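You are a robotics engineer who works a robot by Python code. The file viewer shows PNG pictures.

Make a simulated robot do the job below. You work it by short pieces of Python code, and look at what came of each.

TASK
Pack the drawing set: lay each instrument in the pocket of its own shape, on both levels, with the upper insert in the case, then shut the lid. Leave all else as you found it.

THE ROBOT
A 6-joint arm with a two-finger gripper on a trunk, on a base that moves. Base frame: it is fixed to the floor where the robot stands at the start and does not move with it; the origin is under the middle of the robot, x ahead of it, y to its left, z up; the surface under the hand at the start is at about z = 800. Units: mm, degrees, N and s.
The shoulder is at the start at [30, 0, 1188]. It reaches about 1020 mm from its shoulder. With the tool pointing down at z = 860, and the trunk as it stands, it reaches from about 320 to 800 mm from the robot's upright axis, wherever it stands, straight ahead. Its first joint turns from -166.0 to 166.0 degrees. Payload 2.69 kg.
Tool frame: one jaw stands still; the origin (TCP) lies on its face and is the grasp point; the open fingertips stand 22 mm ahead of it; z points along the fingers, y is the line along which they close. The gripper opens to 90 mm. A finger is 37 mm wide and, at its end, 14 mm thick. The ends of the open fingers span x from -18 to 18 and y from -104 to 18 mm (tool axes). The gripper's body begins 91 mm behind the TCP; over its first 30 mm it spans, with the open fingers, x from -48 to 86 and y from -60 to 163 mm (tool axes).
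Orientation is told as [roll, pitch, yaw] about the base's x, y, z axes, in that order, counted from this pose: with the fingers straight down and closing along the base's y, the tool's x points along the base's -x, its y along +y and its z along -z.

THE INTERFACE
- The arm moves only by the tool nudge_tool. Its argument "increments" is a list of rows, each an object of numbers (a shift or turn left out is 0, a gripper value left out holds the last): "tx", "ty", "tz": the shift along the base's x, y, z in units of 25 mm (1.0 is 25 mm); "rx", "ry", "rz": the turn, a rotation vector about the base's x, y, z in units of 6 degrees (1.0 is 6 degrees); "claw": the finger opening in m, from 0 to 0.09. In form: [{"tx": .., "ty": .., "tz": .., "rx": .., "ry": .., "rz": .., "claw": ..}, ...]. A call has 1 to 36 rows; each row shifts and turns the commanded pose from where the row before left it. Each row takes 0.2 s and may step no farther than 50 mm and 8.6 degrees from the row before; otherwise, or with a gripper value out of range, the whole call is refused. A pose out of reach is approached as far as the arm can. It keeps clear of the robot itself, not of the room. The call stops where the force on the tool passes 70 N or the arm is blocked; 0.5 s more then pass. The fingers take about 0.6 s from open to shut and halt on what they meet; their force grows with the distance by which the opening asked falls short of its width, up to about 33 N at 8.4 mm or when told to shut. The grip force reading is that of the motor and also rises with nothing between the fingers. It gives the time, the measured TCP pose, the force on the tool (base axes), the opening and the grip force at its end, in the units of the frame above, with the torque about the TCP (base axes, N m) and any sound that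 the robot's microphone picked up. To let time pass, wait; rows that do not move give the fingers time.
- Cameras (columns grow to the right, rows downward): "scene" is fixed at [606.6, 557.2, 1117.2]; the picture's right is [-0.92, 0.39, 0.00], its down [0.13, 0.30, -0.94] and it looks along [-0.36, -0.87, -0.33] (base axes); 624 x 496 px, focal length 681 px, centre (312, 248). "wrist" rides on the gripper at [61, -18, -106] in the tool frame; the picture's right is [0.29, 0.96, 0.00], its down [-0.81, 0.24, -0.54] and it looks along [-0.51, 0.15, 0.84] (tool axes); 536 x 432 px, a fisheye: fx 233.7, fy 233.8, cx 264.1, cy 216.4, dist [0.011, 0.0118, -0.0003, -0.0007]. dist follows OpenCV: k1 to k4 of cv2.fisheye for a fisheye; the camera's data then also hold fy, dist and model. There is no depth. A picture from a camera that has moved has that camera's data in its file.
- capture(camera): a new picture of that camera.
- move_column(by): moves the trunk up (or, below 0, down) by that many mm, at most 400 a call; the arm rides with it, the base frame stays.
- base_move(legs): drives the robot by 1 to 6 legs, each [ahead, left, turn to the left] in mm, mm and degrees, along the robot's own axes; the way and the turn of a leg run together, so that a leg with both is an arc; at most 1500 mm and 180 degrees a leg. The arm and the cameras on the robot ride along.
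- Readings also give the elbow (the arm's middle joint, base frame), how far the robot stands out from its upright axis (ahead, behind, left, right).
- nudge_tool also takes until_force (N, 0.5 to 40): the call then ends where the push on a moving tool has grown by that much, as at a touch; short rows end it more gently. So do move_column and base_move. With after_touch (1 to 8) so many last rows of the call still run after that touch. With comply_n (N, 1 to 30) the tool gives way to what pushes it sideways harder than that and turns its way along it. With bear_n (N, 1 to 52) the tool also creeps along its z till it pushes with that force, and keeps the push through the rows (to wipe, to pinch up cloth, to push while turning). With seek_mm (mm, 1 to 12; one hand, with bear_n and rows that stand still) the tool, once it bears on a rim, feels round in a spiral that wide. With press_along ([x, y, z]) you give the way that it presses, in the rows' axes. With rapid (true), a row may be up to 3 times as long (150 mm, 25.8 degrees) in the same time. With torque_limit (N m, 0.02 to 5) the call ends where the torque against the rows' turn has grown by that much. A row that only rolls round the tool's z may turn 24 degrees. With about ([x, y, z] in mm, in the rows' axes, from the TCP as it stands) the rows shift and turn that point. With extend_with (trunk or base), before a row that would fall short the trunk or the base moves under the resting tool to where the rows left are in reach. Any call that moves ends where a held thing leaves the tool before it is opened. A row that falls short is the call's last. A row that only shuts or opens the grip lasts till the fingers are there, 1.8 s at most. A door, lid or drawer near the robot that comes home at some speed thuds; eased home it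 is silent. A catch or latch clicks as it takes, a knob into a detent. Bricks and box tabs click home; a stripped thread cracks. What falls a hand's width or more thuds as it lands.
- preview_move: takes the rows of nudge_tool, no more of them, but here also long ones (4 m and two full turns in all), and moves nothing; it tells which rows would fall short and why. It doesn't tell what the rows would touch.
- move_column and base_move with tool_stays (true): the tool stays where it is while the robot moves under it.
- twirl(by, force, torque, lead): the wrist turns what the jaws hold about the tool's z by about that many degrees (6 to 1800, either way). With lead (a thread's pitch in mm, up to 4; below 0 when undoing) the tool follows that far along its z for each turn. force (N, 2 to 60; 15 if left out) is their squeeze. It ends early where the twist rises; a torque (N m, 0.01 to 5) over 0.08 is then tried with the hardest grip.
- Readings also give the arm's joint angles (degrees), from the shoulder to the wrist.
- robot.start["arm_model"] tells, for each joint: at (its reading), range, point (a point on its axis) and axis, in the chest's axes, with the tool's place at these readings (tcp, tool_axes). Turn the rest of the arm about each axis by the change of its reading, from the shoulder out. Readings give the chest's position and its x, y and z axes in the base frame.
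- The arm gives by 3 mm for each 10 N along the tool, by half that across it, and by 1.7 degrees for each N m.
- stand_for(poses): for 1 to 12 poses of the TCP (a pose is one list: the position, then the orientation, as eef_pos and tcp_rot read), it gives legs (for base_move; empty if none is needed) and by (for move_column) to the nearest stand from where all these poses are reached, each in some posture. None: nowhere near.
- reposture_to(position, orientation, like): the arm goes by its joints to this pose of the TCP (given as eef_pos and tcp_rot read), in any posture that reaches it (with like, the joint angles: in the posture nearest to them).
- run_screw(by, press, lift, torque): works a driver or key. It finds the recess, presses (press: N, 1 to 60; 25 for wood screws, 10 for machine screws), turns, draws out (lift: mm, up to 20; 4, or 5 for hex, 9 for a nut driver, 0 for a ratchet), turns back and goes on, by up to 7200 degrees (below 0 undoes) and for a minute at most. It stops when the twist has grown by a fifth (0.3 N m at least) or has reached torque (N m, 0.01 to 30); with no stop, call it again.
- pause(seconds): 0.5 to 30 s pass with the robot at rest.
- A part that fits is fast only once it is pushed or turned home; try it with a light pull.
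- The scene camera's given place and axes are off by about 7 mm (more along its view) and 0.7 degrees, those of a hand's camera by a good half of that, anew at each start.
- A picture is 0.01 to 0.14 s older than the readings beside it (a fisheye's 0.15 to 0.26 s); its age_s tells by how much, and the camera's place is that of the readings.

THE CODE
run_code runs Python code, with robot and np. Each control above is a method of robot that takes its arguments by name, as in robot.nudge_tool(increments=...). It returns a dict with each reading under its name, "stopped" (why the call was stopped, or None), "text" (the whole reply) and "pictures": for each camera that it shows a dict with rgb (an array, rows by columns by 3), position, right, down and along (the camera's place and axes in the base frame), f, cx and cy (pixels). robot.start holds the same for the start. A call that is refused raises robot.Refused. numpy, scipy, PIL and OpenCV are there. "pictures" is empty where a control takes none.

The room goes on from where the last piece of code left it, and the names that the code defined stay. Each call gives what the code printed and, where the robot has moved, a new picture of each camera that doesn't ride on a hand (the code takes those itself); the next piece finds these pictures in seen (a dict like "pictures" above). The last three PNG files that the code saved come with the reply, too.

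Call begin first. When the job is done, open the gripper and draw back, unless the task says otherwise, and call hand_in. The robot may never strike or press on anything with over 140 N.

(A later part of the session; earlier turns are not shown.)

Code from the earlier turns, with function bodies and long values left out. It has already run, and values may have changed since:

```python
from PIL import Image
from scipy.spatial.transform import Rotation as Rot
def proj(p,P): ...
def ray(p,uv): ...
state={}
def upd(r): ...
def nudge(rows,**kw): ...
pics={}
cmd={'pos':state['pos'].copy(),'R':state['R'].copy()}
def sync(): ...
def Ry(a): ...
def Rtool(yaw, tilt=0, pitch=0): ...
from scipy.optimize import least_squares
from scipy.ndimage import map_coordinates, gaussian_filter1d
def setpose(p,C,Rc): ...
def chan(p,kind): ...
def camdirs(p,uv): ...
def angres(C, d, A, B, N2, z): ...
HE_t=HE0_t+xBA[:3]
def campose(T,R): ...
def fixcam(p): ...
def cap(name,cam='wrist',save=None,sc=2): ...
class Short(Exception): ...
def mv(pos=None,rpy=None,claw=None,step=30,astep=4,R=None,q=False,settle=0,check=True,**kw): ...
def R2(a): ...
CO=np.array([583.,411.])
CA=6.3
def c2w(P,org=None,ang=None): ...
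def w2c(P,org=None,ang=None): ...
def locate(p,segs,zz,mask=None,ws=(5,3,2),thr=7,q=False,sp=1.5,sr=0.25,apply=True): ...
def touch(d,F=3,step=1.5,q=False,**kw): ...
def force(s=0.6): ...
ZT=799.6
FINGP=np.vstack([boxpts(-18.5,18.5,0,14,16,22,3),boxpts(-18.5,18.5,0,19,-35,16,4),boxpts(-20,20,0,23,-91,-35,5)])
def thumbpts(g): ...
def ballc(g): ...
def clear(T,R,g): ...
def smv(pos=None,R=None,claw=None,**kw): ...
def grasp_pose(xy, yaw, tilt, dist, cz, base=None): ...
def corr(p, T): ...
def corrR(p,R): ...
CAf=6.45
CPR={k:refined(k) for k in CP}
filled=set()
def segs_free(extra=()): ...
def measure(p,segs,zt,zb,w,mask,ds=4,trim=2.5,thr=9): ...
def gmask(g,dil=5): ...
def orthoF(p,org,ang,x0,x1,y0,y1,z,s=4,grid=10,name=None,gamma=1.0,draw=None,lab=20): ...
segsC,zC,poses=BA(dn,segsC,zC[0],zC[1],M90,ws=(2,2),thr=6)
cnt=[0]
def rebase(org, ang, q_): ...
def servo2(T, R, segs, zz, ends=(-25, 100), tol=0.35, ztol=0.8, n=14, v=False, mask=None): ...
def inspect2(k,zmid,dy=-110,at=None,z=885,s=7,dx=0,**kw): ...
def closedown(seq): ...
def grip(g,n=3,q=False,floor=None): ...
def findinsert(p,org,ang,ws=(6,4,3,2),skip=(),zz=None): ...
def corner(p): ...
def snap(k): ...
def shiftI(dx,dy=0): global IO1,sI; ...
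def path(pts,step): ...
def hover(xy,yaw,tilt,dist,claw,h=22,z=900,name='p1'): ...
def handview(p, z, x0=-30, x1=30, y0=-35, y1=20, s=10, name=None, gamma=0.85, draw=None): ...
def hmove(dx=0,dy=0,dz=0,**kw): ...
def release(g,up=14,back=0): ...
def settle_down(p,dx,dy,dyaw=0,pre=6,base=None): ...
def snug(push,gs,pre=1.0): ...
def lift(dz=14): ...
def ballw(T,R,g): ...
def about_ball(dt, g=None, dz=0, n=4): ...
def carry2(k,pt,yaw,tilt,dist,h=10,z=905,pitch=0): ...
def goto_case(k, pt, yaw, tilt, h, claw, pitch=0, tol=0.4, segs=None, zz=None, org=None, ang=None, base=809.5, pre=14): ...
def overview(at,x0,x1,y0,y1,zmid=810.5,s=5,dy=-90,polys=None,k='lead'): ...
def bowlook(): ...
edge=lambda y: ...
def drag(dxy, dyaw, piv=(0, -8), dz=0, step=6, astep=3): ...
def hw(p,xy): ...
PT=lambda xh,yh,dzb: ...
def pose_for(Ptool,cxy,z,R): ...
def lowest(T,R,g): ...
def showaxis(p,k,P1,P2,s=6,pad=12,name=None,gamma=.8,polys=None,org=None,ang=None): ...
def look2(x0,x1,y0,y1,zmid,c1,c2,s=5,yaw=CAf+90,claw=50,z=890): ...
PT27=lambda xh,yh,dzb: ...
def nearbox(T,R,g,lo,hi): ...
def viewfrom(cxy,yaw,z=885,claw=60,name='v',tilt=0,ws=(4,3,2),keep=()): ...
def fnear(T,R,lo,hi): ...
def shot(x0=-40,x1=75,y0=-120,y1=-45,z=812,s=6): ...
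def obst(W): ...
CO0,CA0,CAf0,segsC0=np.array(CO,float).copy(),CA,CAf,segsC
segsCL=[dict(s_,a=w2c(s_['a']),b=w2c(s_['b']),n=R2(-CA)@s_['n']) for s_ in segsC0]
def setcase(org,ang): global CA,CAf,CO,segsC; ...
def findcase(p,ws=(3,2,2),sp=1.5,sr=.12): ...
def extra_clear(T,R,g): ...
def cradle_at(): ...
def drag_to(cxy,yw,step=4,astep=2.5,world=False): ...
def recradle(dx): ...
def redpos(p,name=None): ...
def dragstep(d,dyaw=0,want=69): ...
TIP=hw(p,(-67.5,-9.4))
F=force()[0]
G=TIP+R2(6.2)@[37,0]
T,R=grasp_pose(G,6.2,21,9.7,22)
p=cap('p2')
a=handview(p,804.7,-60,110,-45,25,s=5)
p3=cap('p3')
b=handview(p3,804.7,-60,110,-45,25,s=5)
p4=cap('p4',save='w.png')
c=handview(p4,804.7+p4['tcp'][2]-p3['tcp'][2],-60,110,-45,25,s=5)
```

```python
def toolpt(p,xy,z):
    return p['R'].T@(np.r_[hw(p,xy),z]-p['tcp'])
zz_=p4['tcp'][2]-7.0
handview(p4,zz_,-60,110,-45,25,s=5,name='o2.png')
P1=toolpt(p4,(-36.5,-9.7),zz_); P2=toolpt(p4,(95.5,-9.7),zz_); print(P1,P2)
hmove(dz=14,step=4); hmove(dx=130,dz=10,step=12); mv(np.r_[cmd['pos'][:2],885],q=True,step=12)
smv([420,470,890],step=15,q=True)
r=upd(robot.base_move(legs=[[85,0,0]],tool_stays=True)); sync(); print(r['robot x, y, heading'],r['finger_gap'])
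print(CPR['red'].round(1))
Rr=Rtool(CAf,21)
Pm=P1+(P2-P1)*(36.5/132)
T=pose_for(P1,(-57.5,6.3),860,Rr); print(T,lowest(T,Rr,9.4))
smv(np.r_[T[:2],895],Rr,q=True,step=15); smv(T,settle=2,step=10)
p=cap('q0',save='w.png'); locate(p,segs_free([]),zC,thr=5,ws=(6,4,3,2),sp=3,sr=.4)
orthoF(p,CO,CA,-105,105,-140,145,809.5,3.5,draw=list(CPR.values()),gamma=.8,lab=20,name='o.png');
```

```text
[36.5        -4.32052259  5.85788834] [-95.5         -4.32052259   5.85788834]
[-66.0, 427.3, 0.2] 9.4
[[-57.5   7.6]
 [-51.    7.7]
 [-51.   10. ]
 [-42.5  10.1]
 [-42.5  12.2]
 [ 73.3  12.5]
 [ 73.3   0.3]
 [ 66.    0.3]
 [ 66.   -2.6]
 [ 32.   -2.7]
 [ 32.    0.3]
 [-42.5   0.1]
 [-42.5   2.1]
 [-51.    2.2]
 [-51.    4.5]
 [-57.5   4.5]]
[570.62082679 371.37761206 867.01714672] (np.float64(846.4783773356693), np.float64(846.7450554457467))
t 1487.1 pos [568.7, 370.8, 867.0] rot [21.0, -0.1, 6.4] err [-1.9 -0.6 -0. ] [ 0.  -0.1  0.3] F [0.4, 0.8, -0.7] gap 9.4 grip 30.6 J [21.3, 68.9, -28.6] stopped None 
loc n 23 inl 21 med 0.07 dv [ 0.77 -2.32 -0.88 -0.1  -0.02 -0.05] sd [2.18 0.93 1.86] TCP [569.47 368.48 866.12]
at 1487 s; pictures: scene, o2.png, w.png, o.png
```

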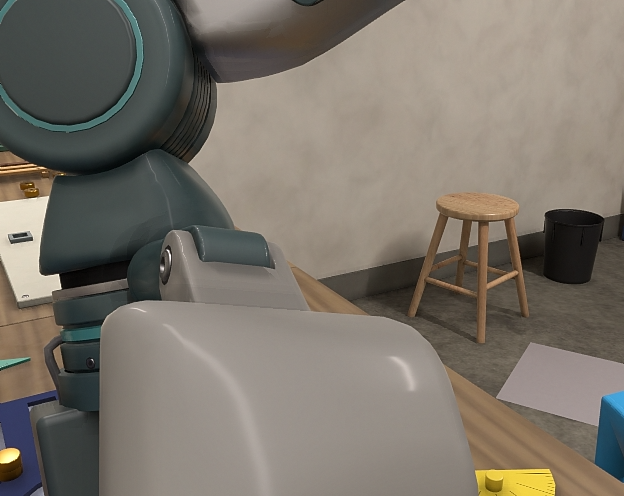

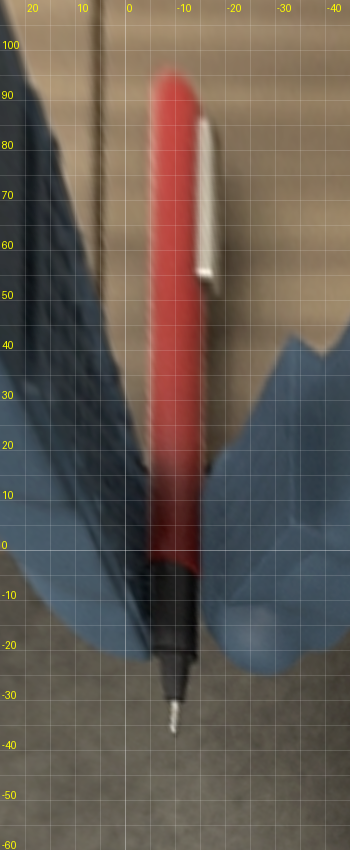

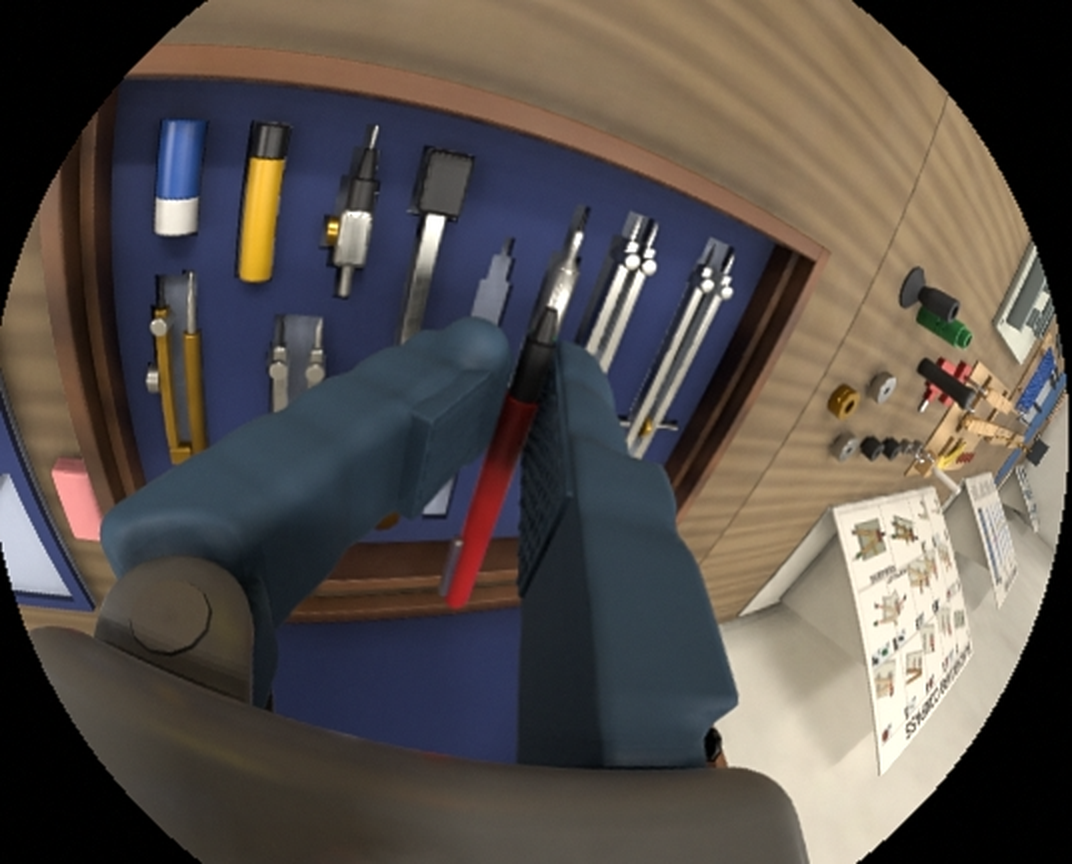

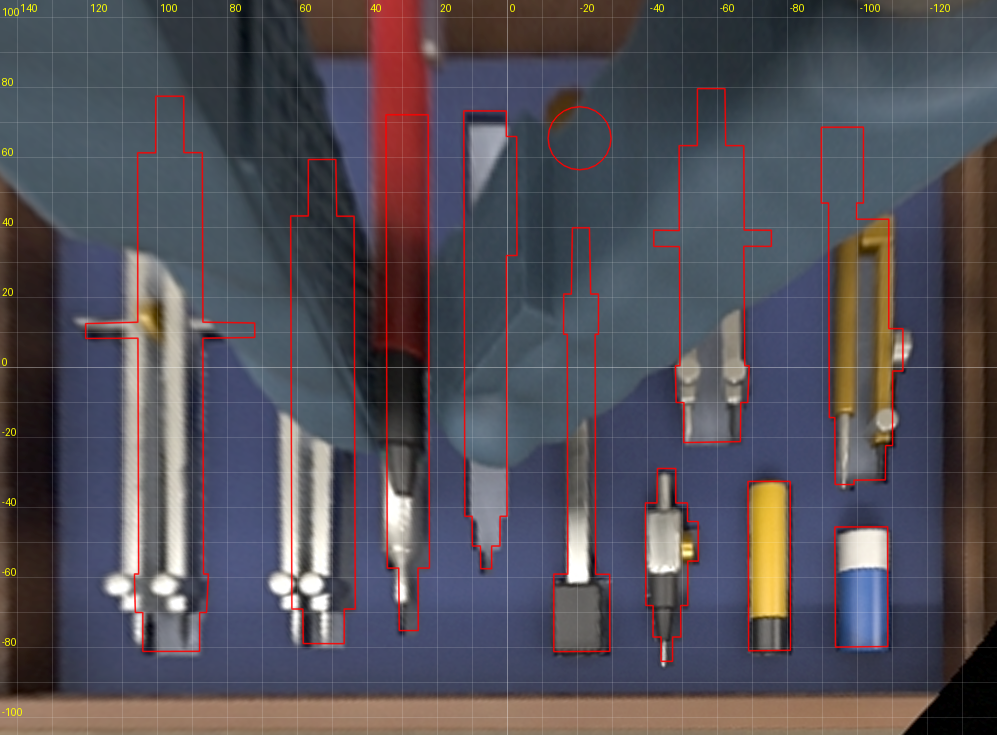

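```python
def cyl_clear(T,R,g,yc,zc,r):
    W=np.vstack([FINGP,thumbpts(g)])@R.T+T; Pc=w2c(W); return round(float((np.hypot(Pc[:,1]-yc,W[:,2]-zc)-r).min()),1)
for zt in (831.5,832.5,833.5):
    Tf=pose_for(P1,(-56.5,7.1),zt-7.0,Rr)
    print(zt,Tf.round(1),np.round(lowest(Tf,Rr,9.4),1),np.round(lowest(Tf,Rr,13),1),'green',cyl_clear(Tf,Rr,9.4,29,810.7,5.2),'ext',nearbox(Tf,Rr,13,[-80,-26,805],[40,-16,813]),clear(Tf,Rr,13)[0])
Tf=pose_for(P1,(-56.5,7.1),832.8-7.0,Rr)
mv(corr(p,Tf+[0,0,12]),R=corrR(p,Rr),step=6,settle=2)
p=cap('q1',save='w.png'); locate(p,segs_free([]),zC,thr=5,ws=(4,3,2),sp=2,sr=.3)
orthoF(p,CO,CA,-100,100,-50,70,809.5,5,draw=list(CPR.values()),gamma=.8,lab=20,name='o.png'); print(Tf+[0,0,12]-p['tcp'])
```

```text
831.5 [571.5 372.3 831.5] [811.  811.2] [811.  809.2] green -0.6 ext (-1.9, array([ -0.9, -23.2, 811.1])) {'lid': np.float64(82.44397739451534), 'front': np.float64(71.13824754804102), 'back': np.float64(86.07428120441092), 'left': np.float64(135.60668931205691), 'right': np.float64(77.39971410320545), 'wall': np.float64(269.95074315701254), 'table': np.float64(91.85341137855278), 'poster': np.float64(303.34550680521)}
832.5 [571.5 372.3 832.5] [812.  812.2] [812.  810.2] green 0.3 ext (-0.9, array([ -0.9, -23.2, 812.1])) {'lid': np.float64(82.66892844885922), 'front': np.float64(72.13824754804102), 'back': np.float64(86.7795408354591), 'left': np.float64(136.53349236701808), 'right': np.float64(78.18326269742806), 'wall': np.float64(269.95074315701254), 'table': np.float64(92.85341137855278), 'poster': np.float64(303.34550680521)}
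833.5 [571.5 372.3 833.5] [813.  813.2] [813.  811.2] green 1.2 ext (0.1, array([ -0.9, -23.2, 813.1])) {'lid': np.float64(82.89387950320308), 'front': np.float64(73.13824754804102), 'back': np.float64(87.49054537703043), 'left': np.float64(137.46132143149373), 'right': np.float64(78.97169992327728), 'wall': np.float64(269.95074315701254), 'table': np.float64(93.85341137855278), 'poster': np.float64(303.34550680521)}
t 1488.7 pos [572.5, 374.8, 845.2] rot [21.1, -0.1, 5.8] err [-0.2 -0.4 -0.5] [ 0.  -0.2 -0.1] F [1.0, -0.4, 0.3] gap 9.4 grip 30.4 J [21.8, 66.6, -28.8] stopped None 
loc n 33 inl 29 med 0.11 dv [ 1.19 -1.9  -2.02  0.12  0.06  0.19] sd [2.32 1.   1.84] TCP [573.69 372.9  843.18]
[-2.15422874 -0.62326539  1.64209265]
at 1489 s; pictures: scene, w.png, o.png
```

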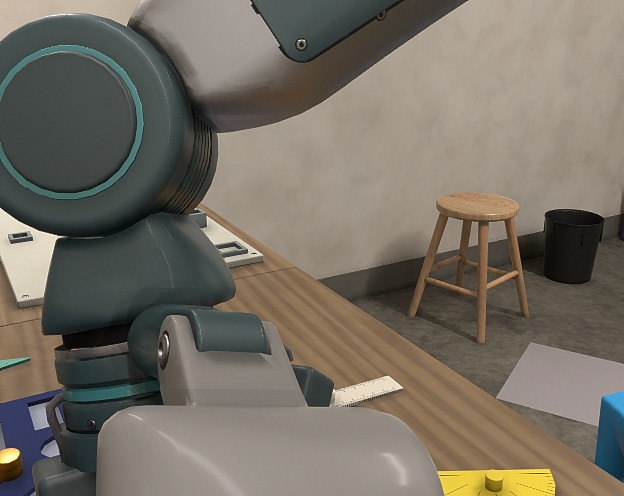

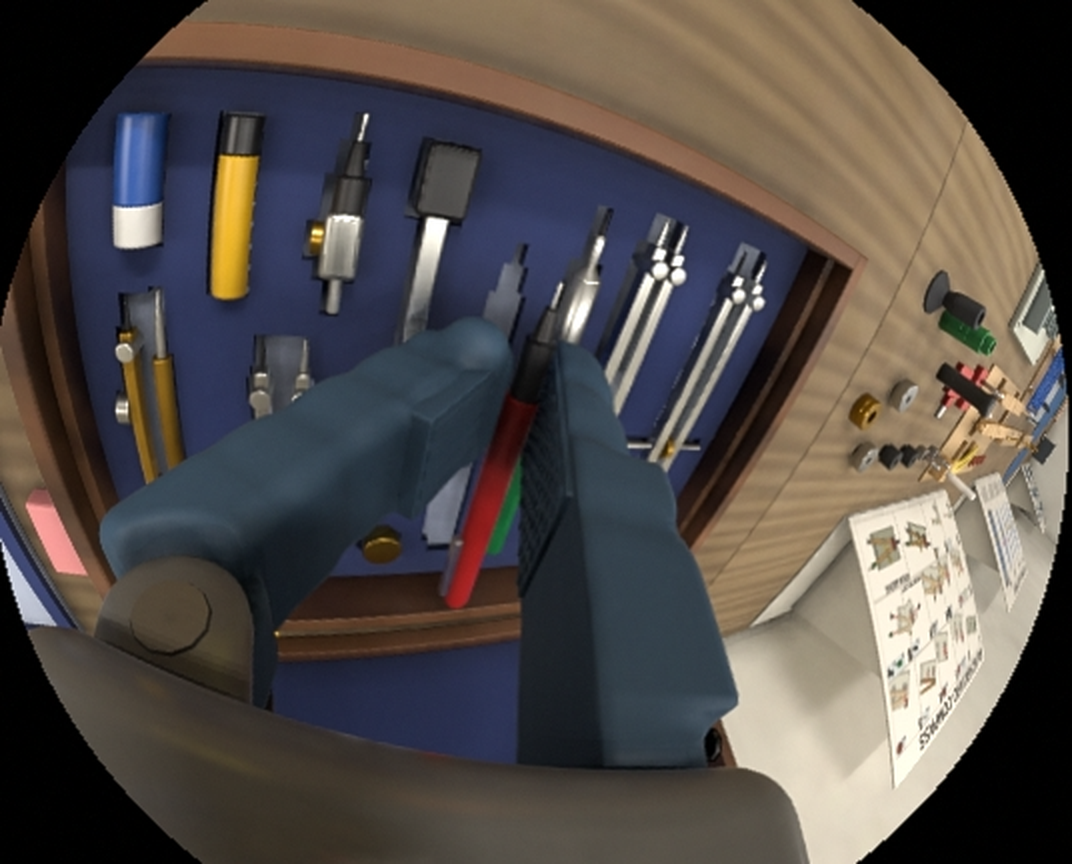

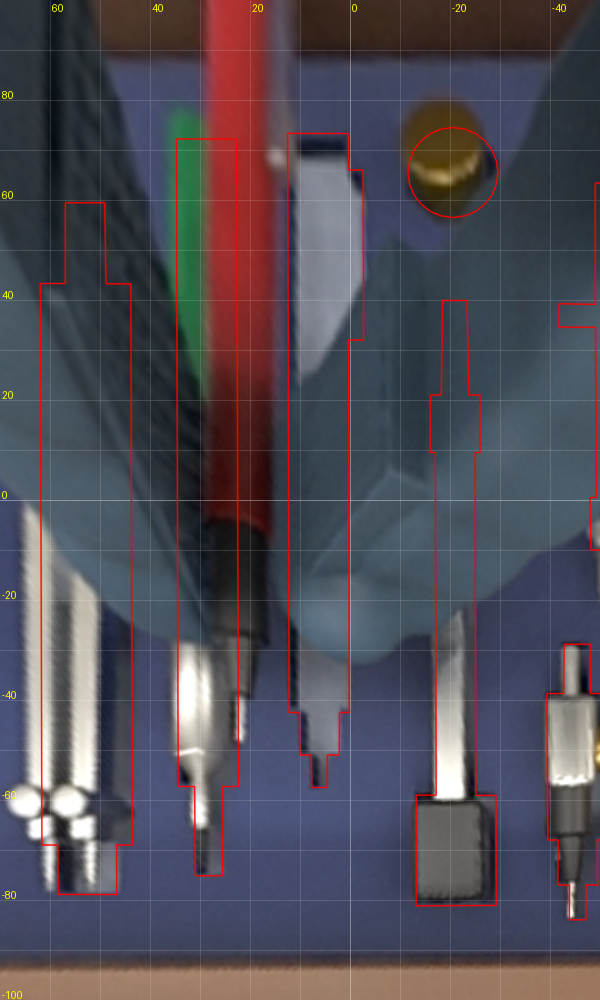

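```python
segs0=[dict(s_,a=c2w(s_['a'],CO0,CA0),b=c2w(s_['b'],CO0,CA0),n=R2(CA0)@s_['n']) for s_ in segsCL]
REF={}
for k in ['d0','d1','d2','d3','d4','d5','d6','d7','e0','e1','e2','e3','e4','e5','e6','e7','i_big','j_div','i_disc','j_disc']:
    q=dict(pics[k]); q.pop('tcp0',None); q.pop('R0',None)
    skip={'i_big':['big'],'j_div':['big','div'],'i_disc':['big','div','disc'],'j_disc':['big','div','disc']}.get(k,[])
    print(k,w2c(q['position'],CO0,CA0).round(0),round(q['position'][2]),end=' ')
    try:
        res=locate(q,[s_ for s_ in segs0 if s_['name'] not in skip],zC,thr=5,ws=(5,3,2),sp=4,sr=.5)
        if res is not None: REF[k]=q
    except Exception as e: print(e)
```

```text
d0 [-80.  20.] 1037 loc n 739 inl 737 med 0.08 dv [ 0.09 -0.1   0.07  0.05  0.08 -0.01] sd [0.18 0.15 0.09] TCP [564.01 441.06 931.23]
d1 [-45. 106.] 894 locate: too few 2
d2 [-42.  28.] 995 loc n 665 inl 662 med 0.08 dv [-0.35 -0.11  0.24  0.07 -0.17 -0.02] sd [0.14 0.09 0.09] TCP [601.05 479.75 897.96]
d3 [-16.  75.] 983 loc n 652 inl 645 med 0.09 dv [-0.23  0.02  0.28  0.04 -0.15  0.02] sd [0.12 0.06 0.13] TCP [621.43 502.34 877.3 ]
d4 [-31. -50.] 986 loc n 810 inl 806 med 0.07 dv [-0.23 -0.12  0.    0.07 -0.09 -0.03] sd [0.09 0.06 0.06] TCP [620.36 376.76 880.15]
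d5 [ -61. -126.] 1024 loc n 740 inl 736 med 0.06 dv [-0.36 -0.07  0.07  0.   -0.08 -0.04] sd [0.17 0.09 0.24] TCP [598.05 297.67 918.37]
d6 [-70. -79.] 1025 loc n 602 inl 594 med 0.08 dv [ 0.16  0.04 -0.04 -0.02  0.16 -0.01] sd [0.16 0.14 0.11] TCP [558.84 379.25 918.98]
d7 [-61.  22.] 1023 loc n 771 inl 766 med 0.07 dv [-0.14 -0.1   0.01  0.05 -0.02  0.02] sd [0.15 0.1  0.06] TCP [580.61 399.69 917.18]
e0 [-278. -546.] 995 locate: too few 0
e1 [-156. -544.] 995 locate: too few 10
e2 [-151. -471.] 975 locate: too few 10
e3 [ -55. -479.] 975 loc n 49 inl 38 med 0.1 dv [ 1.01  0.15 -3.39 -0.25  0.07 -0.24] sd [2.84 4.   4.12] TCP [644.39 -52.36 865.52]
e4 [ -82. -324.] 975 loc n 350 inl 298 med 0.15 dv [ 0.39 -3.97 -2.78  0.21  0.38  0.53] sd [0.72 0.47 0.77] TCP [601.07  94.43 866.74]
e5 [ -25. -283.] 975 loc n 452 inl 423 med 0.09 dv [-0.18 -0.11  0.21 -0.04 -0.01 -0.01] sd [0.34 0.24 0.4 ] TCP [651.3  144.71 868.88]
e6 [  55. -316.] 974 loc n 124 inl 108 med 0.08 dv [ 1.15 -6.74  0.85 -0.17  0.   -0.44] sd [0.88 1.09 1.82] TCP [736.05 115.16 868.75]
e7 [ -50. -369.] 1005 loc n 252 inl 210 med 0.14 dv [ 3.98 -6.7  -5.34  1.28  0.32  0.93] sd [1.25 0.67 1.49] TCP [641.08  51.   893.86]
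i_big [-18.  98.] 989 loc n 501 inl 495 med 0.08 dv [-0.06 -0.01  0.04  0.01 -0.02  0.01] sd [0.37 0.08 0.35] TCP [614.72 532.4  883.21]
j_div [-28. -58.] 989 loc n 570 inl 566 med 0.08 dv [-0.02 -0.01  0.    0.01 -0.01 -0.  ] sd [0.13 0.1  0.07] TCP [621.82 375.53 882.93]
i_disc [ -8. -18.] 988 loc n 496 inl 490 med 0.09 dv [-0.04 -0.01  0.02  0.01 -0.02  0.  ] sd [0.19 0.11 0.13] TCP [638.11 419.09 883.28]
j_disc [-6. 71.] 989 loc n 428 inl 424 med 0.08 dv [-0.04 -0.01  0.06  0.02 -0.01  0.  ] sd [0.4  0.09 0.39] TCP [629.41 507.46 883.94]
at 1489 s; pictures: none, as the robot has not moved
```

```python
ims=[orthoF(REF[k],CO0,CA0,-112,112,-150,152,831,2.4,gamma=.8,lab=20,draw=[[(-91,-128.7),(89.5,-128.7),(89.5,132.3),(-91,132.3)],[(-99.5,-136.5),(97.5,-136.5),(97.5,140.3),(-99.5,140.3)]]) for k in ['d0','d5','d6','d7']]
Image.fromarray(np.vstack([np.hstack(ims[:2]),np.hstack(ims[2:])])).save('o.png')
```

```text
at 1489 s; pictures: o.png
```

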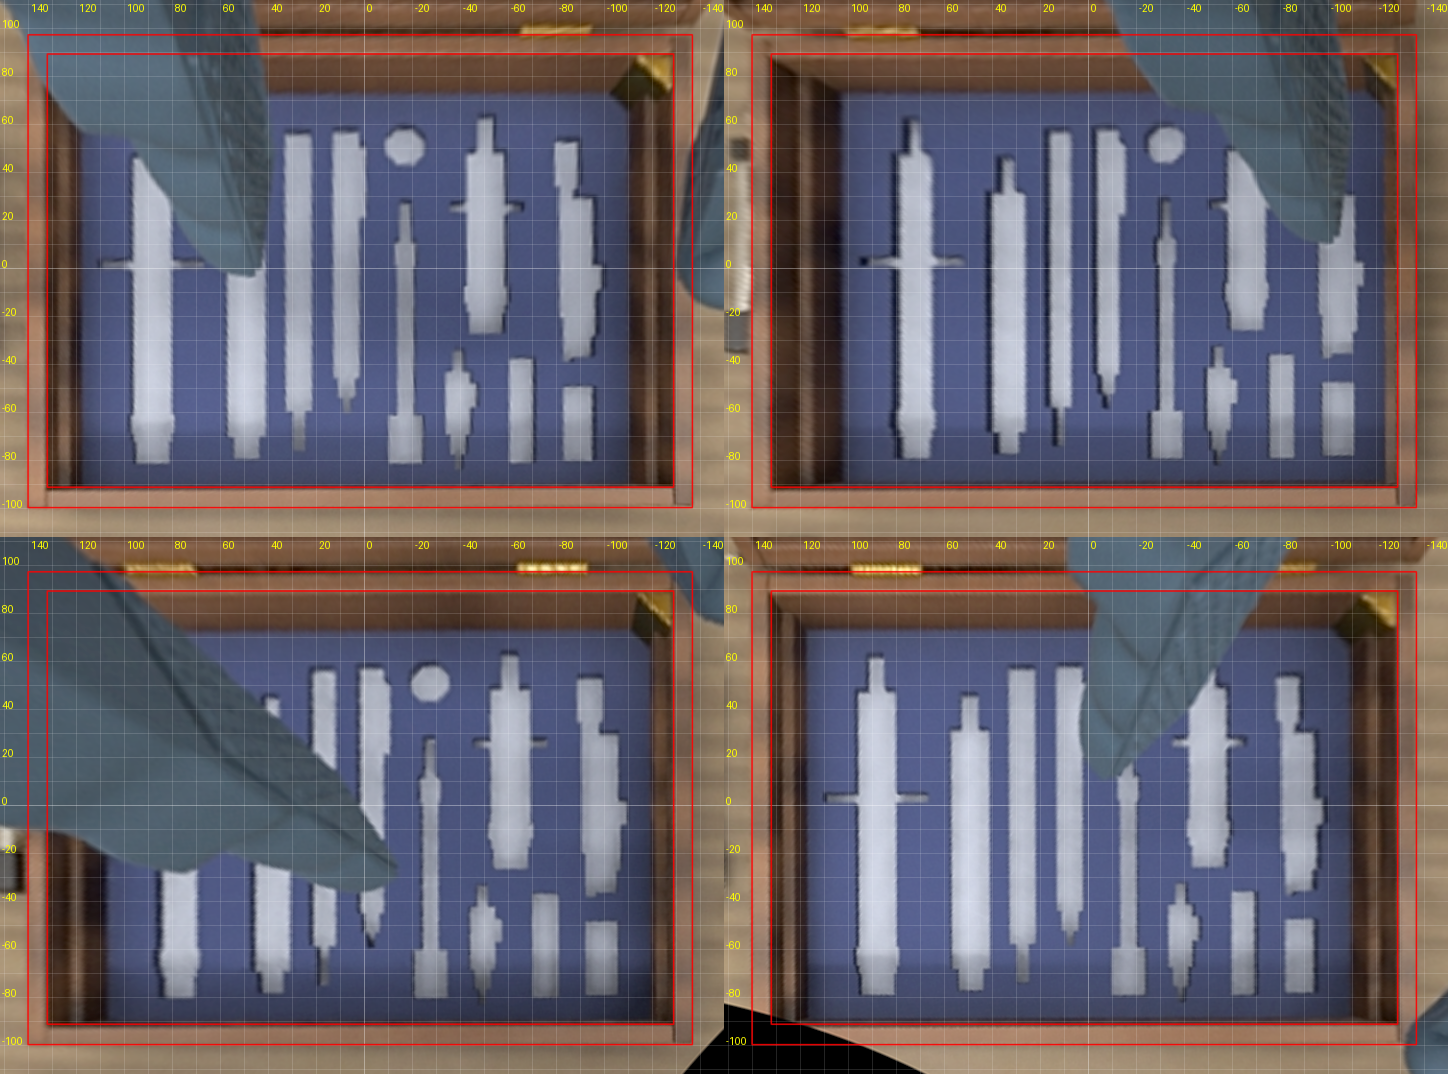

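```python
def chan2(p,kind):
    key='_c2'+kind
    if key not in p:
        f=p['rgb'].astype(np.float32)
        p[key]={'R':f[...,0],'outer':f[...,0]+.5*f[...,1]-f[...,2],'pocket':(f[...,0]+f[...,1])/2,'blue':f[...,2]-f[...,0]}[kind]
    return p[key]
def meas3(p,lines,org,ang,w,mask,ds=4,thr=5):
    out=[]
    for li,L_ in enumerate(lines):
        a=c2w(L_['a'],org,ang); b=c2w(L_['b'],org,ang); n=R2(ang)@np.array(L_['n'],float); L=np.linalg.norm(b-a); m=max(1,int(L/ds))
        if 'vis' in L_ and L_['vis']*(n@(np.array(p['position'])[:2]-a))<0: continue
        ts=(np.arange(m)+.5)/m; P3=np.c_[a+np.outer(ts,b-a),np.full(m,L_['z'])]
        u=proj(p,P3); ut=proj(p,P3+np.r_[(b-a)/L,0]*.5)-u; un=proj(p,P3+np.r_[n,0]*.5)-u
        N=np.c_[-ut[:,1],ut[:,0]]; N/=np.linalg.norm(N,axis=1,keepdims=True); sc=np.sum(N*un,1)*2; N*=np.sign(sc)[:,None]; sc=abs(sc)
        o=np.arange(-w-1.5,w+1.51,.25); U=u[:,None,:]+o[None,:,None]*N[:,None,:]
        ok=(U[...,0].min(1)>1)&(U[...,0].max(1)<534)&(U[...,1].min(1)>1)&(U[...,1].max(1)<430)
        if not ok.any(): continue
        Uc=np.clip(U,0,[535,431]); ok&=~mask[Uc[...,1].round().astype(int),Uc[...,0].round().astype(int)].any(1)
        V=map_coordinates(chan2(p,L_['ch']),[Uc[...,1],Uc[...,0]],order=1); G=gaussian_filter1d(V,2.5,axis=1,order=1)*4
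        for i in np.where(ok&(sc>0.3))[0]:
            j=6+np.argmax(G[i,6:-6])
            if j<=6 or j>=len(o)-7 or G[i,j]<thr: continue
            d=(G[i,j-1]-G[i,j+1])/(2*(G[i,j-1]-2*G[i,j]+G[i,j+1])-1e-9); uv=u[i]+(o[j]+d*.25)*N[i]; out.append((li,uv[0],uv[1]))
    return np.array(out).reshape(-1,3)
RIM=[dict(name='front',a=(-91.2,-120),b=(-91.2,124),z=831.,n=(-1,0),ch='R'),
     dict(name='left',a=(-84,132.3),b=(82,132.3),z=831.,n=(0,1),ch='R'),
     dict(name='right',a=(-84,-128.7),b=(70,-128.7),z=831.,n=(0,-1),ch='R'),
     dict(name='back',a=(89.5,-110),b=(89.5,124),z=831.,n=(1,0),ch='R'),
     dict(name='backfoot',a=(89.3,-108),b=(89.3,120),z=809.45,n=(1,0),ch='outer',vis=-1),
     dict(name='leftfoot',a=(-84,127.5),b=(82,127.5),z=809.45,n=(0,1),ch='outer',vis=-1),
     dict(name='rightfoot',a=(-84,-124),b=(66,-124),z=809.45,n=(0,-1),ch='outer',vis=-1)]
RK=['d0','d2','d3','d4','d5','d6','d7','i_big','j_div','i_disc','j_disc']
for L_ in RIM:
    for w in (5,3,2):
        Cs=[];Ds=[];ks=[]
        for k in RK:
            q=REF[k]; M=meas3(q,[L_],CO0,CA0,w,gmask(q['gap']),ds=3)
            if len(M): Ds.append(ray(q,M[:,1:3])); Cs.append(np.tile(q['position'],(len(M),1))); ks+= [k]*len(M)
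        Cs=np.vstack(Cs); Ds=np.vstack(Ds); n=np.array(L_['n'],float); ks=np.array(ks)
        def res(v):
            A=np.r_[c2w(np.array(L_['a'])+n*v[0],CO0,CA0),L_['z']+v[2]]-Cs; B=np.r_[c2w(np.array(L_['b'])+n*v[1],CO0,CA0),L_['z']+v[2]]-Cs
            m=np.cross(A,B); m/=np.linalg.norm(m,axis=1,keepdims=True); return np.r_[233.7*np.sum(m*Ds,1)/.3,v[2]/(0.3 if 'foot' in L_['name'] else 1.5)]
        so=least_squares(res,np.zeros(3),loss='cauchy'); v=so.x
        L_['a']=np.array(L_['a'])+n*v[0]; L_['b']=np.array(L_['b'])+n*v[1]; L_['z']+=v[2]
    e=so.fun[:-1]*.3
    print(L_['name'],L_['a'].round(2),L_['b'].round(2),round(L_['z'],2),'n',len(e),'med',np.median(abs(e)).round(2),{k:round(float(np.median(e[ks==k])),2) for k in RK if (ks==k).sum()>4})
```

```text
front [ -91.18 -120.  ] [-92.37 124.  ] 831.56 n 456 med 0.07 {'d0': 0.05, 'd2': -0.33, 'd4': 0.09, 'd5': -0.01, 'd6': -0.06, 'd7': 0.05, 'j_div': 0.06, 'i_disc': -0.18}
left [-84.   132.91] [ 82.   133.77] 830.94 n 528 med 0.1 {'d0': -0.0, 'd2': -0.0, 'd3': 0.05, 'd4': 0.05, 'd5': 0.05, 'd6': 0.01, 'd7': 0.05, 'i_big': 0.17, 'j_div': 0.1, 'i_disc': -0.34, 'j_disc': -0.41}
right [ -84.   -128.93] [  70.   -128.34] 831.26 n 342 med 0.09 {'d0': 0.03, 'd2': 0.19, 'd3': 0.03, 'd4': 0.01, 'd5': 0.11, 'd6': -0.08, 'd7': 0.01, 'j_div': -0.09, 'i_disc': 0.06, 'j_disc': -0.11}
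back [  90.47 -110.  ] [ 89.11 124.  ] 829.35 n 511 med 0.11 {'d0': -0.02, 'd2': 0.09, 'd3': 0.01, 'd4': -0.0, 'd5': -0.12, 'd6': -0.01, 'd7': -0.03, 'i_big': 0.08, 'j_div': -0.02, 'i_disc': -0.17, 'j_disc': -0.01}
backfoot [  89. -108.] [ 88.93 120.  ] 809.94 n 520 med 0.11 {'d0': 0.05, 'd2': -0.04, 'd3': -0.08, 'd4': -0.04, 'd5': 0.04, 'd6': 0.06, 'd7': 0.01, 'i_big': 0.02, 'j_div': 0.01, 'i_disc': -0.01, 'j_disc': 0.05}
leftfoot [-84.   128.63] [ 82.   130.07] 810.05 n 356 med 0.27 {'d0': 0.6, 'd2': 0.43, 'd4': 0.16, 'd5': -0.28, 'd6': -0.45, 'd7': 0.28, 'i_big': -0.42, 'j_div': -0.04, 'i_disc': -0.02, 'j_disc': 0.66}
rightfoot [ -84.   -123.48] [  66.   -124.42] 809.94 n 329 med 0.41 {'d0': 0.12, 'd2': 0.33, 'd3': 0.08, 'd4': -0.31, 'd6': 0.95, 'd7': 0.01, 'i_big': 0.32, 'j_div': -0.25, 'i_disc': -0.37, 'j_disc': -0.18}
at 1489 s; pictures: none, as the robot has not moved
```

```python
RIM=[L_ for L_ in RIM if L_['name'] not in ('leftfoot','rightfoot')]
_locate_old=locate
def locate3(p,segs,zz,lines=None,org=None,ang=None,mask=None,ws=(5,3,2),thr=5,q=False,sp=2.5,sr=0.3,apply=True):
    lines=RIM if lines is None else lines; org=CO if org is None else org; ang=CA if ang is None else ang
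    if mask is None: mask=gmask(p['gap'])
    T0=p.setdefault('tcp0',p['tcp'].copy()); Rr=p.setdefault('R0',p['R'].copy())
    segs=[s_ for s_ in segs if s_['kind']!='wall']
    if segs:
        SA=np.array([s_['a'] for s_ in segs]); SB=np.array([s_['b'] for s_ in segs]); SN=np.array([s_['n'] for s_ in segs]); Bi=np.array([-0.1 if s_['kind']=='pocket' else 0.05 for s_ in segs])
    chan(p,'pocket'); chan(p,'outer')
    for L_ in lines: chan2(p,L_['ch'])
    if lines:
        LA=np.array([np.r_[c2w(L_['a'],org,ang),L_['z']] for L_ in lines]); LB=np.array([np.r_[c2w(L_['b'],org,ang),L_['z']] for L_ in lines])
    def vp(v):
        R=Rot.from_rotvec(v[3:],degrees=True).as_matrix()@Rr; T=T0+v[:3]; return campose(T,R)+(T,R)
    def res(v):
        C,Rc,_,_=vp(v); o=[]
        if len(M): si=M[:,0].astype(int); o.append((angres(C,D@Rc.T,SA[si],SB[si],SN[si],np.where(M[:,3]>0,zz[1],zz[0]))-Bi[si])/.4)
        if len(M3):
            li=M3[:,0].astype(int); m=np.cross(LA[li]-C,LB[li]-C); m/=np.linalg.norm(m,axis=1,keepdims=True); o.append(233.7*np.sum(m*(D3@Rc.T),1)/.6)
        return np.r_[np.concatenate(o),v[:3]/sp,v[3:]/sr]
    v=np.zeros(6)
    for w in ws:
        C,Rc,_,_=vp(v); qq=setpose(p,C,Rc)
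        M=measure(qq,segs,zz[0],zz[1],w,mask,ds=3,thr=thr) if segs else np.zeros((0,6)); M3=meas3(qq,lines,org,ang,w,mask,thr=thr)
        if len(M)+len(M3)<12: print('locate: too few',len(M),len(M3)); return None
        D=camdirs(qq,M[:,1:3]) if len(M) else None; D3=camdirs(qq,M3[:,1:3]) if len(M3) else None
        sol=least_squares(res,v,loss='cauchy',f_scale=1.0 if w<4 else 3); v=sol.x
    C,Rc,T,R=vp(v); e=abs(sol.fun[:-6])*np.r_[np.full(len(M),.4),np.full(len(M3),.6)]; sd=np.sqrt(np.diag(np.linalg.inv(sol.jac.T@sol.jac)))
    if apply: p['tcp']=T; p['R']=R; fixcam(p)
    if not q: print('loc n',len(M),{lines[i]['name']:int((M3[:,0]==i).sum()) for i in range(len(lines))},'inl',int((e<.4).sum()),'med',np.median(e).round(2),'dv',v.round(2),'sd',sd[:3].round(2),'TCP',T.round(2))
    return T,R
for k in ('q0','q1'): locate3(pics[k],segs_free([]),zC,ws=(5,3,2))
p=pics['q1']
orthoF(p,CO,CA,-105,105,-140,145,809.5,3.5,draw=list(CPR.values()),gamma=.8,lab=20,name='o.png'); print(Tf+[0,0,12]-p['tcp'])
```

```text
loc n 14 {'front': 56, 'left': 32, 'right': 20, 'back': 9, 'backfoot': 6} inl 131 med 0.1 dv [ 2.18 -2.04 -1.71  0.06  0.16  0.04] sd [0.1  0.14 0.11] TCP [570.88 368.76 865.29]
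loc n 22 {'front': 52, 'left': 34, 'right': 11, 'back': 14, 'backfoot': 9} inl 128 med 0.15 dv [ 0.84 -2.18 -1.16 -0.09  0.21  0.13] sd [0.07 0.11 0.12] TCP [573.34 372.62 844.04]
[-1.80526384 -0.3399548   0.78032512]
at 1489 s; pictures: o.png
```

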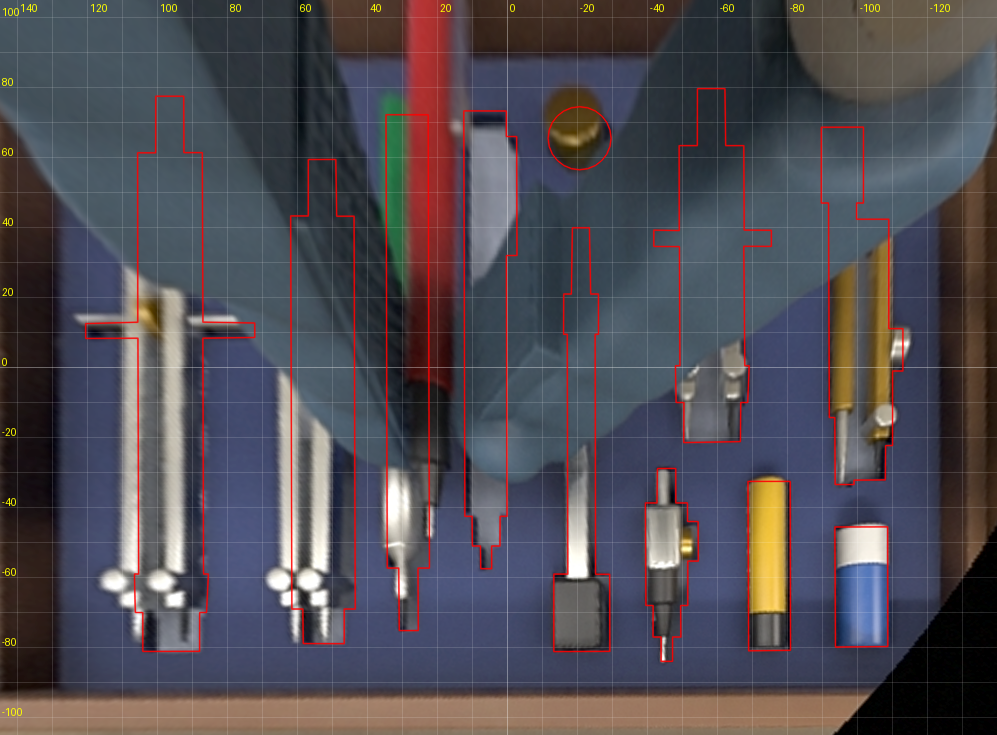

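```python
def servo3(T,R,loc,ends=(-25,100),tol=.35,ztol=.7,n=14,v=False):
    for i in range(n+1):
        cnt[0]+=1; p=cap('sv%d'%(cnt[0]%20)); res=loc(p)
        if res is None: raise Short('lost')
        E=[(T+R@np.array([x_,-6,17.]))-(p['tcp']+p['R']@np.array([x_,-6,17.])) for x_ in ends]
        m=max(np.linalg.norm(e_[:2]) for e_ in E); e=T-p['tcp']; er=Rot.from_matrix(R@p['R'].T).as_rotvec(degrees=True)
        done=(m<tol*(1+i/12) and abs(e[2])<ztol) or i==n
        if v or done: print('  servo',i,'worst',m.round(2),e.round(2),er.round(2),'F',state['r']['ft_force'])
        if np.linalg.norm(e)>14: raise Short('far off %s'%e)
        if done: return p
        er[:2]*=(np.abs(er[:2])>.35); g_=0.9 if np.linalg.norm(e)>2.0 else .55
        mv(cmd['pos']+g_*e,R=Rot.from_rotvec(.6*er,degrees=True).as_matrix()@cmd['R'],q=True,settle=2,step=5,check=False)
locC=lambda p: locate3(p,segs_free([]),zC,q=True)
Tf=pose_for(P1,(-56.3,6.9),833.4-7.0,Rr)
p=servo3(Tf+[0,0,6],Rr,locC,ends=(36,-92),tol=.5,n=5)
mv(cmd['pos']+[0,0,-5],q=True,step=2,settle=2,check=False)
p=servo3(Tf,Rr,locC,ends=(36,-92),tol=.35,v=True)
showaxis(p,'red',P1,P2,s=6,pad=14,name='o.png'); cap('q2',save='w.png');
```

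```text
servo 2 worst 0.57 [-0.03  0.01  0.54] [-0.05 -0.17 -0.35] F [0.3, 0.1, 0.7]
  servo 0 worst 0.48 [-0.22  0.09 -1.21] [-0.05 -0.19 -0.34] F [-0.6, 0.0, -0.3]
  servo 1 worst 0.36 [-0.27 -0.15 -0.82] [-0.16 -0.24  0.18] F [-0.2, -0.6, 0.2]
  servo 2 worst 1.55 [0.05 1.27 0.41] [-0.12 -0.35  0.2 ] F [0.1, -0.2, 0.2]
  servo 3 worst 1.65 [ 0.58 -1.06 -0.47] [-0.07 -0.34 -0.25] F [0.2, 0.0, -1.1]
  servo 4 worst 1.01 [-0.6  -0.35  0.26] [-0.12 -0.4  -0.34] F [-0.7, 0.7, 0.0]
  servo 5 worst 0.49 [-0.36 -0.22  0.39] [0.   0.04 0.18] F [0.1, -0.5, 0.3]
ends [-55.9   7.2] 826.0 [76.1  7.1] 826.1
at 1495 s; pictures: scene, o.png, w.png
```

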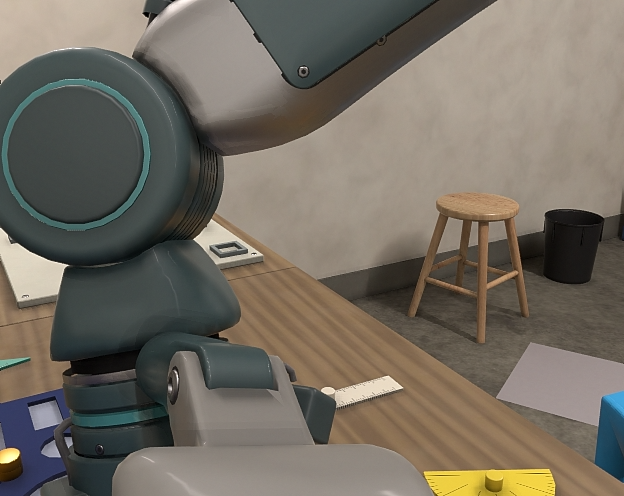

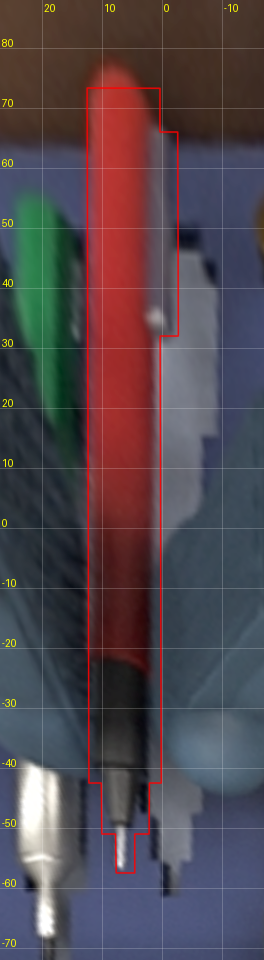

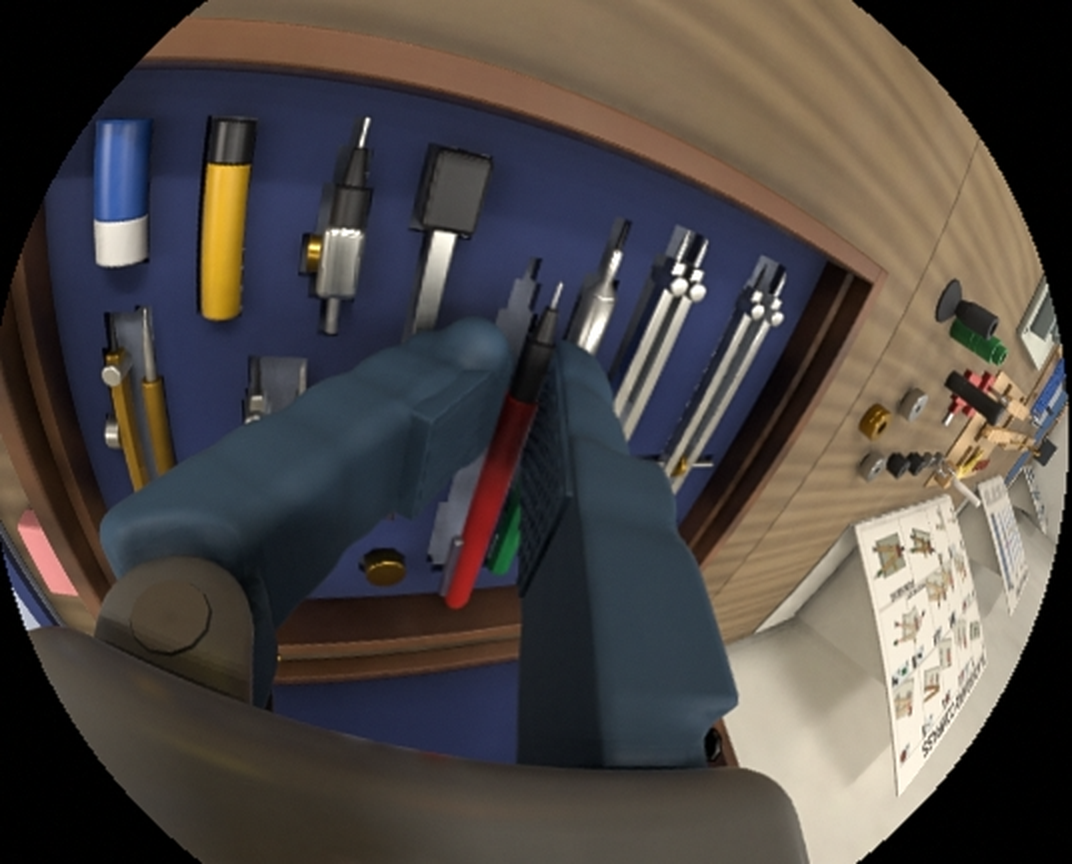

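```python
r=grip(13,3,floor=790); p=cap('q5',save='w.png'); print(r['text'][-300:] if 'sound' in r['text'] else '')
hmove(dz=14,step=4,settle=0); mv(cmd['pos']+[0,0,35],q=True)
def view3(cxy,yaw,z=890,claw=50,name='v',tilt=0,segs=None):
    R=Rtool(yaw,tilt); cc=R@HE_t; xy=c2w(cxy)
    T=np.array([xy[0]-cc[0],xy[1]-cc[1],z]); smv(T,R,claw=claw,settle=2,q=True)
    p=cap(name); locate3(p,segs or [],zC,ws=(6,4,2)); return p
p=view3((-15,6),CAf+90)
a=orthoF(p,CO,CA,-90,90,-35,45,810.6,6,draw=list(CPR.values()),gamma=.8,lab=10)
p2=view3((45,-35),CAf+90,name='v2')
b=orthoF(p2,CO,CA,-90,90,-35,45,810.6,6,draw=list(CPR.values()),gamma=.8,lab=10)
Image.fromarray(np.hstack([a,b])).save('o.png')
```

```text
grip: gap 13.1 force 0.0 F [-0.1, -0.1, 2.0] pos [571.8, 372.5, 834.7] None

loc n 0 {'front': 48, 'left': 19, 'right': 0, 'back': 28, 'backfoot': 29} inl 124 med 0.07 dv [ 0.21 -0.38  0.23 -0.13  0.2   0.31] sd [0.65 0.41 0.33] TCP [552.81 428.72 888.13]
loc n 0 {'front': 56, 'left': 18, 'right': 16, 'back': 36, 'backfoot': 52} inl 153 med 0.17 dv [ 2.99 -0.72 -0.93 -0.06  0.94  0.35] sd [0.38 0.34 0.25] TCP [619.99 394.28 887.47]
at 1505 s; pictures: scene, w.png, o.png
```

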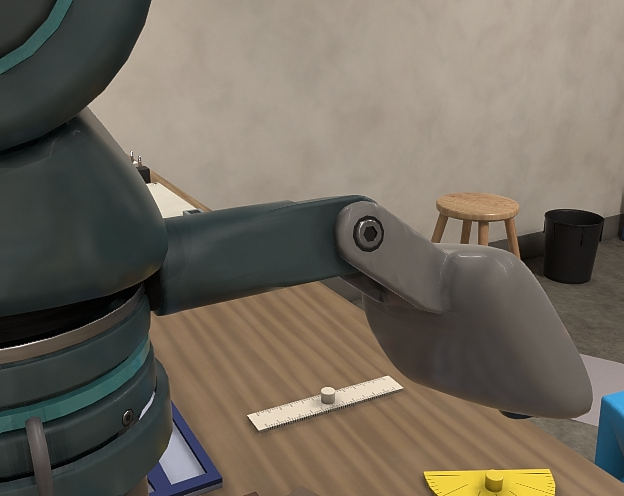

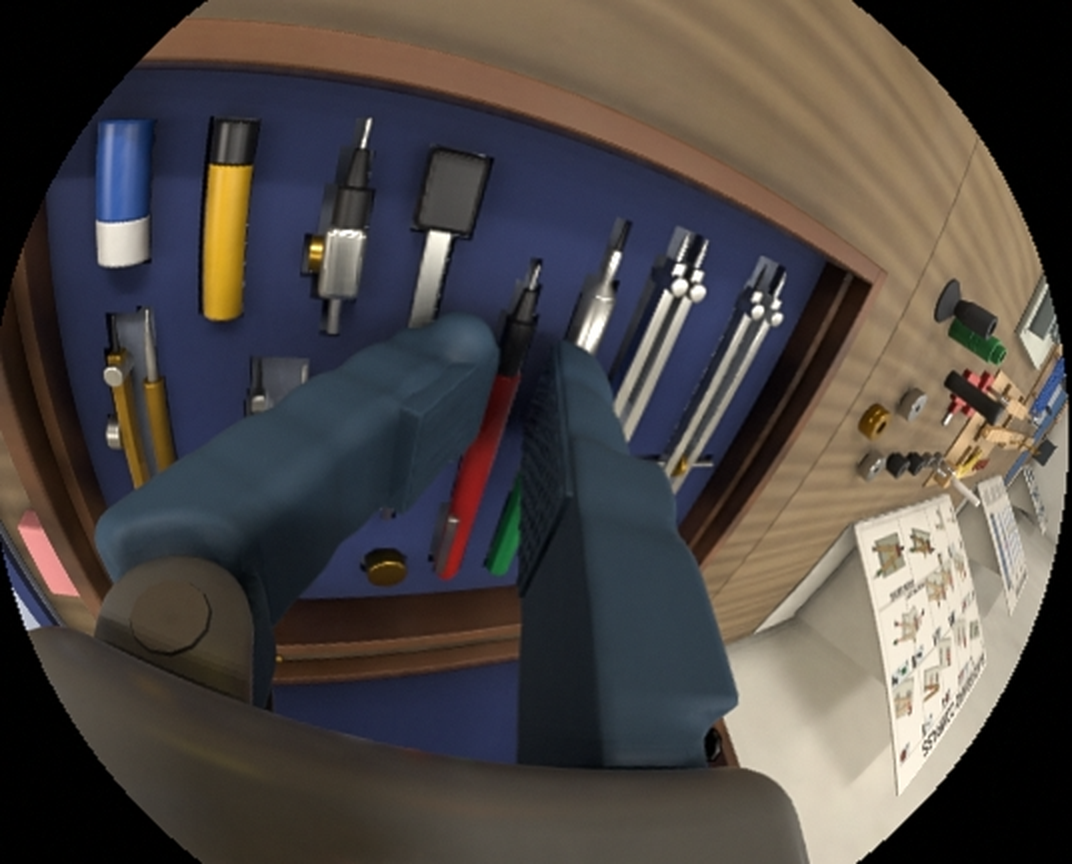

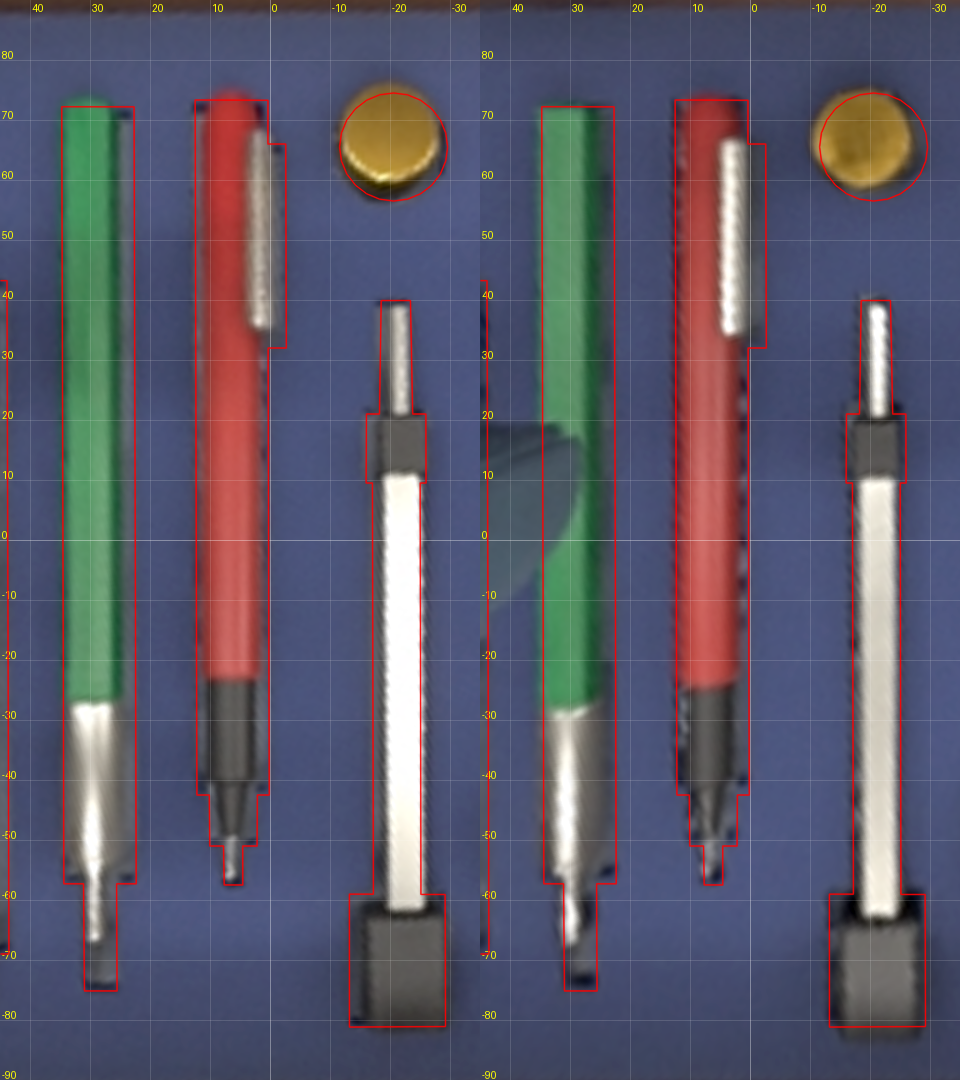

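```python
filled.add('red') if isinstance(filled,set) else filled.append('red')
g_=20; Rb=Rtool(CAf,25)
def ballpose(cx,cy,cz,R=Rb,g=g_): return np.r_[c2w((cx,cy)),cz]-R@np.r_[0,ballc(g)]
for cy,cz in ((3,826),(-1,823.5),(-4,821.3)):
    T=ballpose(31,cy,cz)
    print(np.round(lowest(T,Rb,g_),1),'tipcorner',w2c(T+22*Rb[:,2]).round(1),'green',cyl_clear(T,Rb,g_,29.5,810.7,5.2),'ext',nearbox(T,Rb,g_,[-80,-26,805],[40,-16,813.5])[0],'disc',nearbox(T,Rb,g_,[57,-30,805],[75,-11,817])[0],'bow',nearbox(T,Rb,g_,[-22,-76,805],[80,-42,820])[0],'div',fnear(T,Rb,[-80,44,805],[60,63,818]),{k:round(v) for k,v in clear(T,Rb,g_)[0].items() if v<40})
T=ballpose(31,3,845)
smv(np.r_[T[:2],905],Rb,claw=g_,q=True); smv(T,settle=2,q=True,step=12)
locR=lambda p: locate3(p,[],zC,q=True)
p=servo3(ballpose(31,3,832),Rb,locR,ends=(20,-20),tol=.5,n=6)
cap('q2',save='w.png');
```

```text
[823.8 816.3] tipcorner [30.9 36.8] green 9.8 ext 7.7 disc 7.2 bow 24.6 div 8.3 {'lid': 34}
[821.3 813.8] tipcorner [30.9 32.8] green 5.9 ext 3.0 disc 7.0 bow 19.8 div 7.9 {'lid': 34}
[819.1 811.6] tipcorner [30.9 29.8] green 3.2 ext -0.5 disc 4.9 bow 16.1 div 7.1 {'lid': 33}
  servo 4 worst 0.26 [0.26 0.08 0.27] [-0.09  0.03  0.02] F [0.4, -0.1, -0.4]
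at 1515 s; pictures: scene, w.png
```

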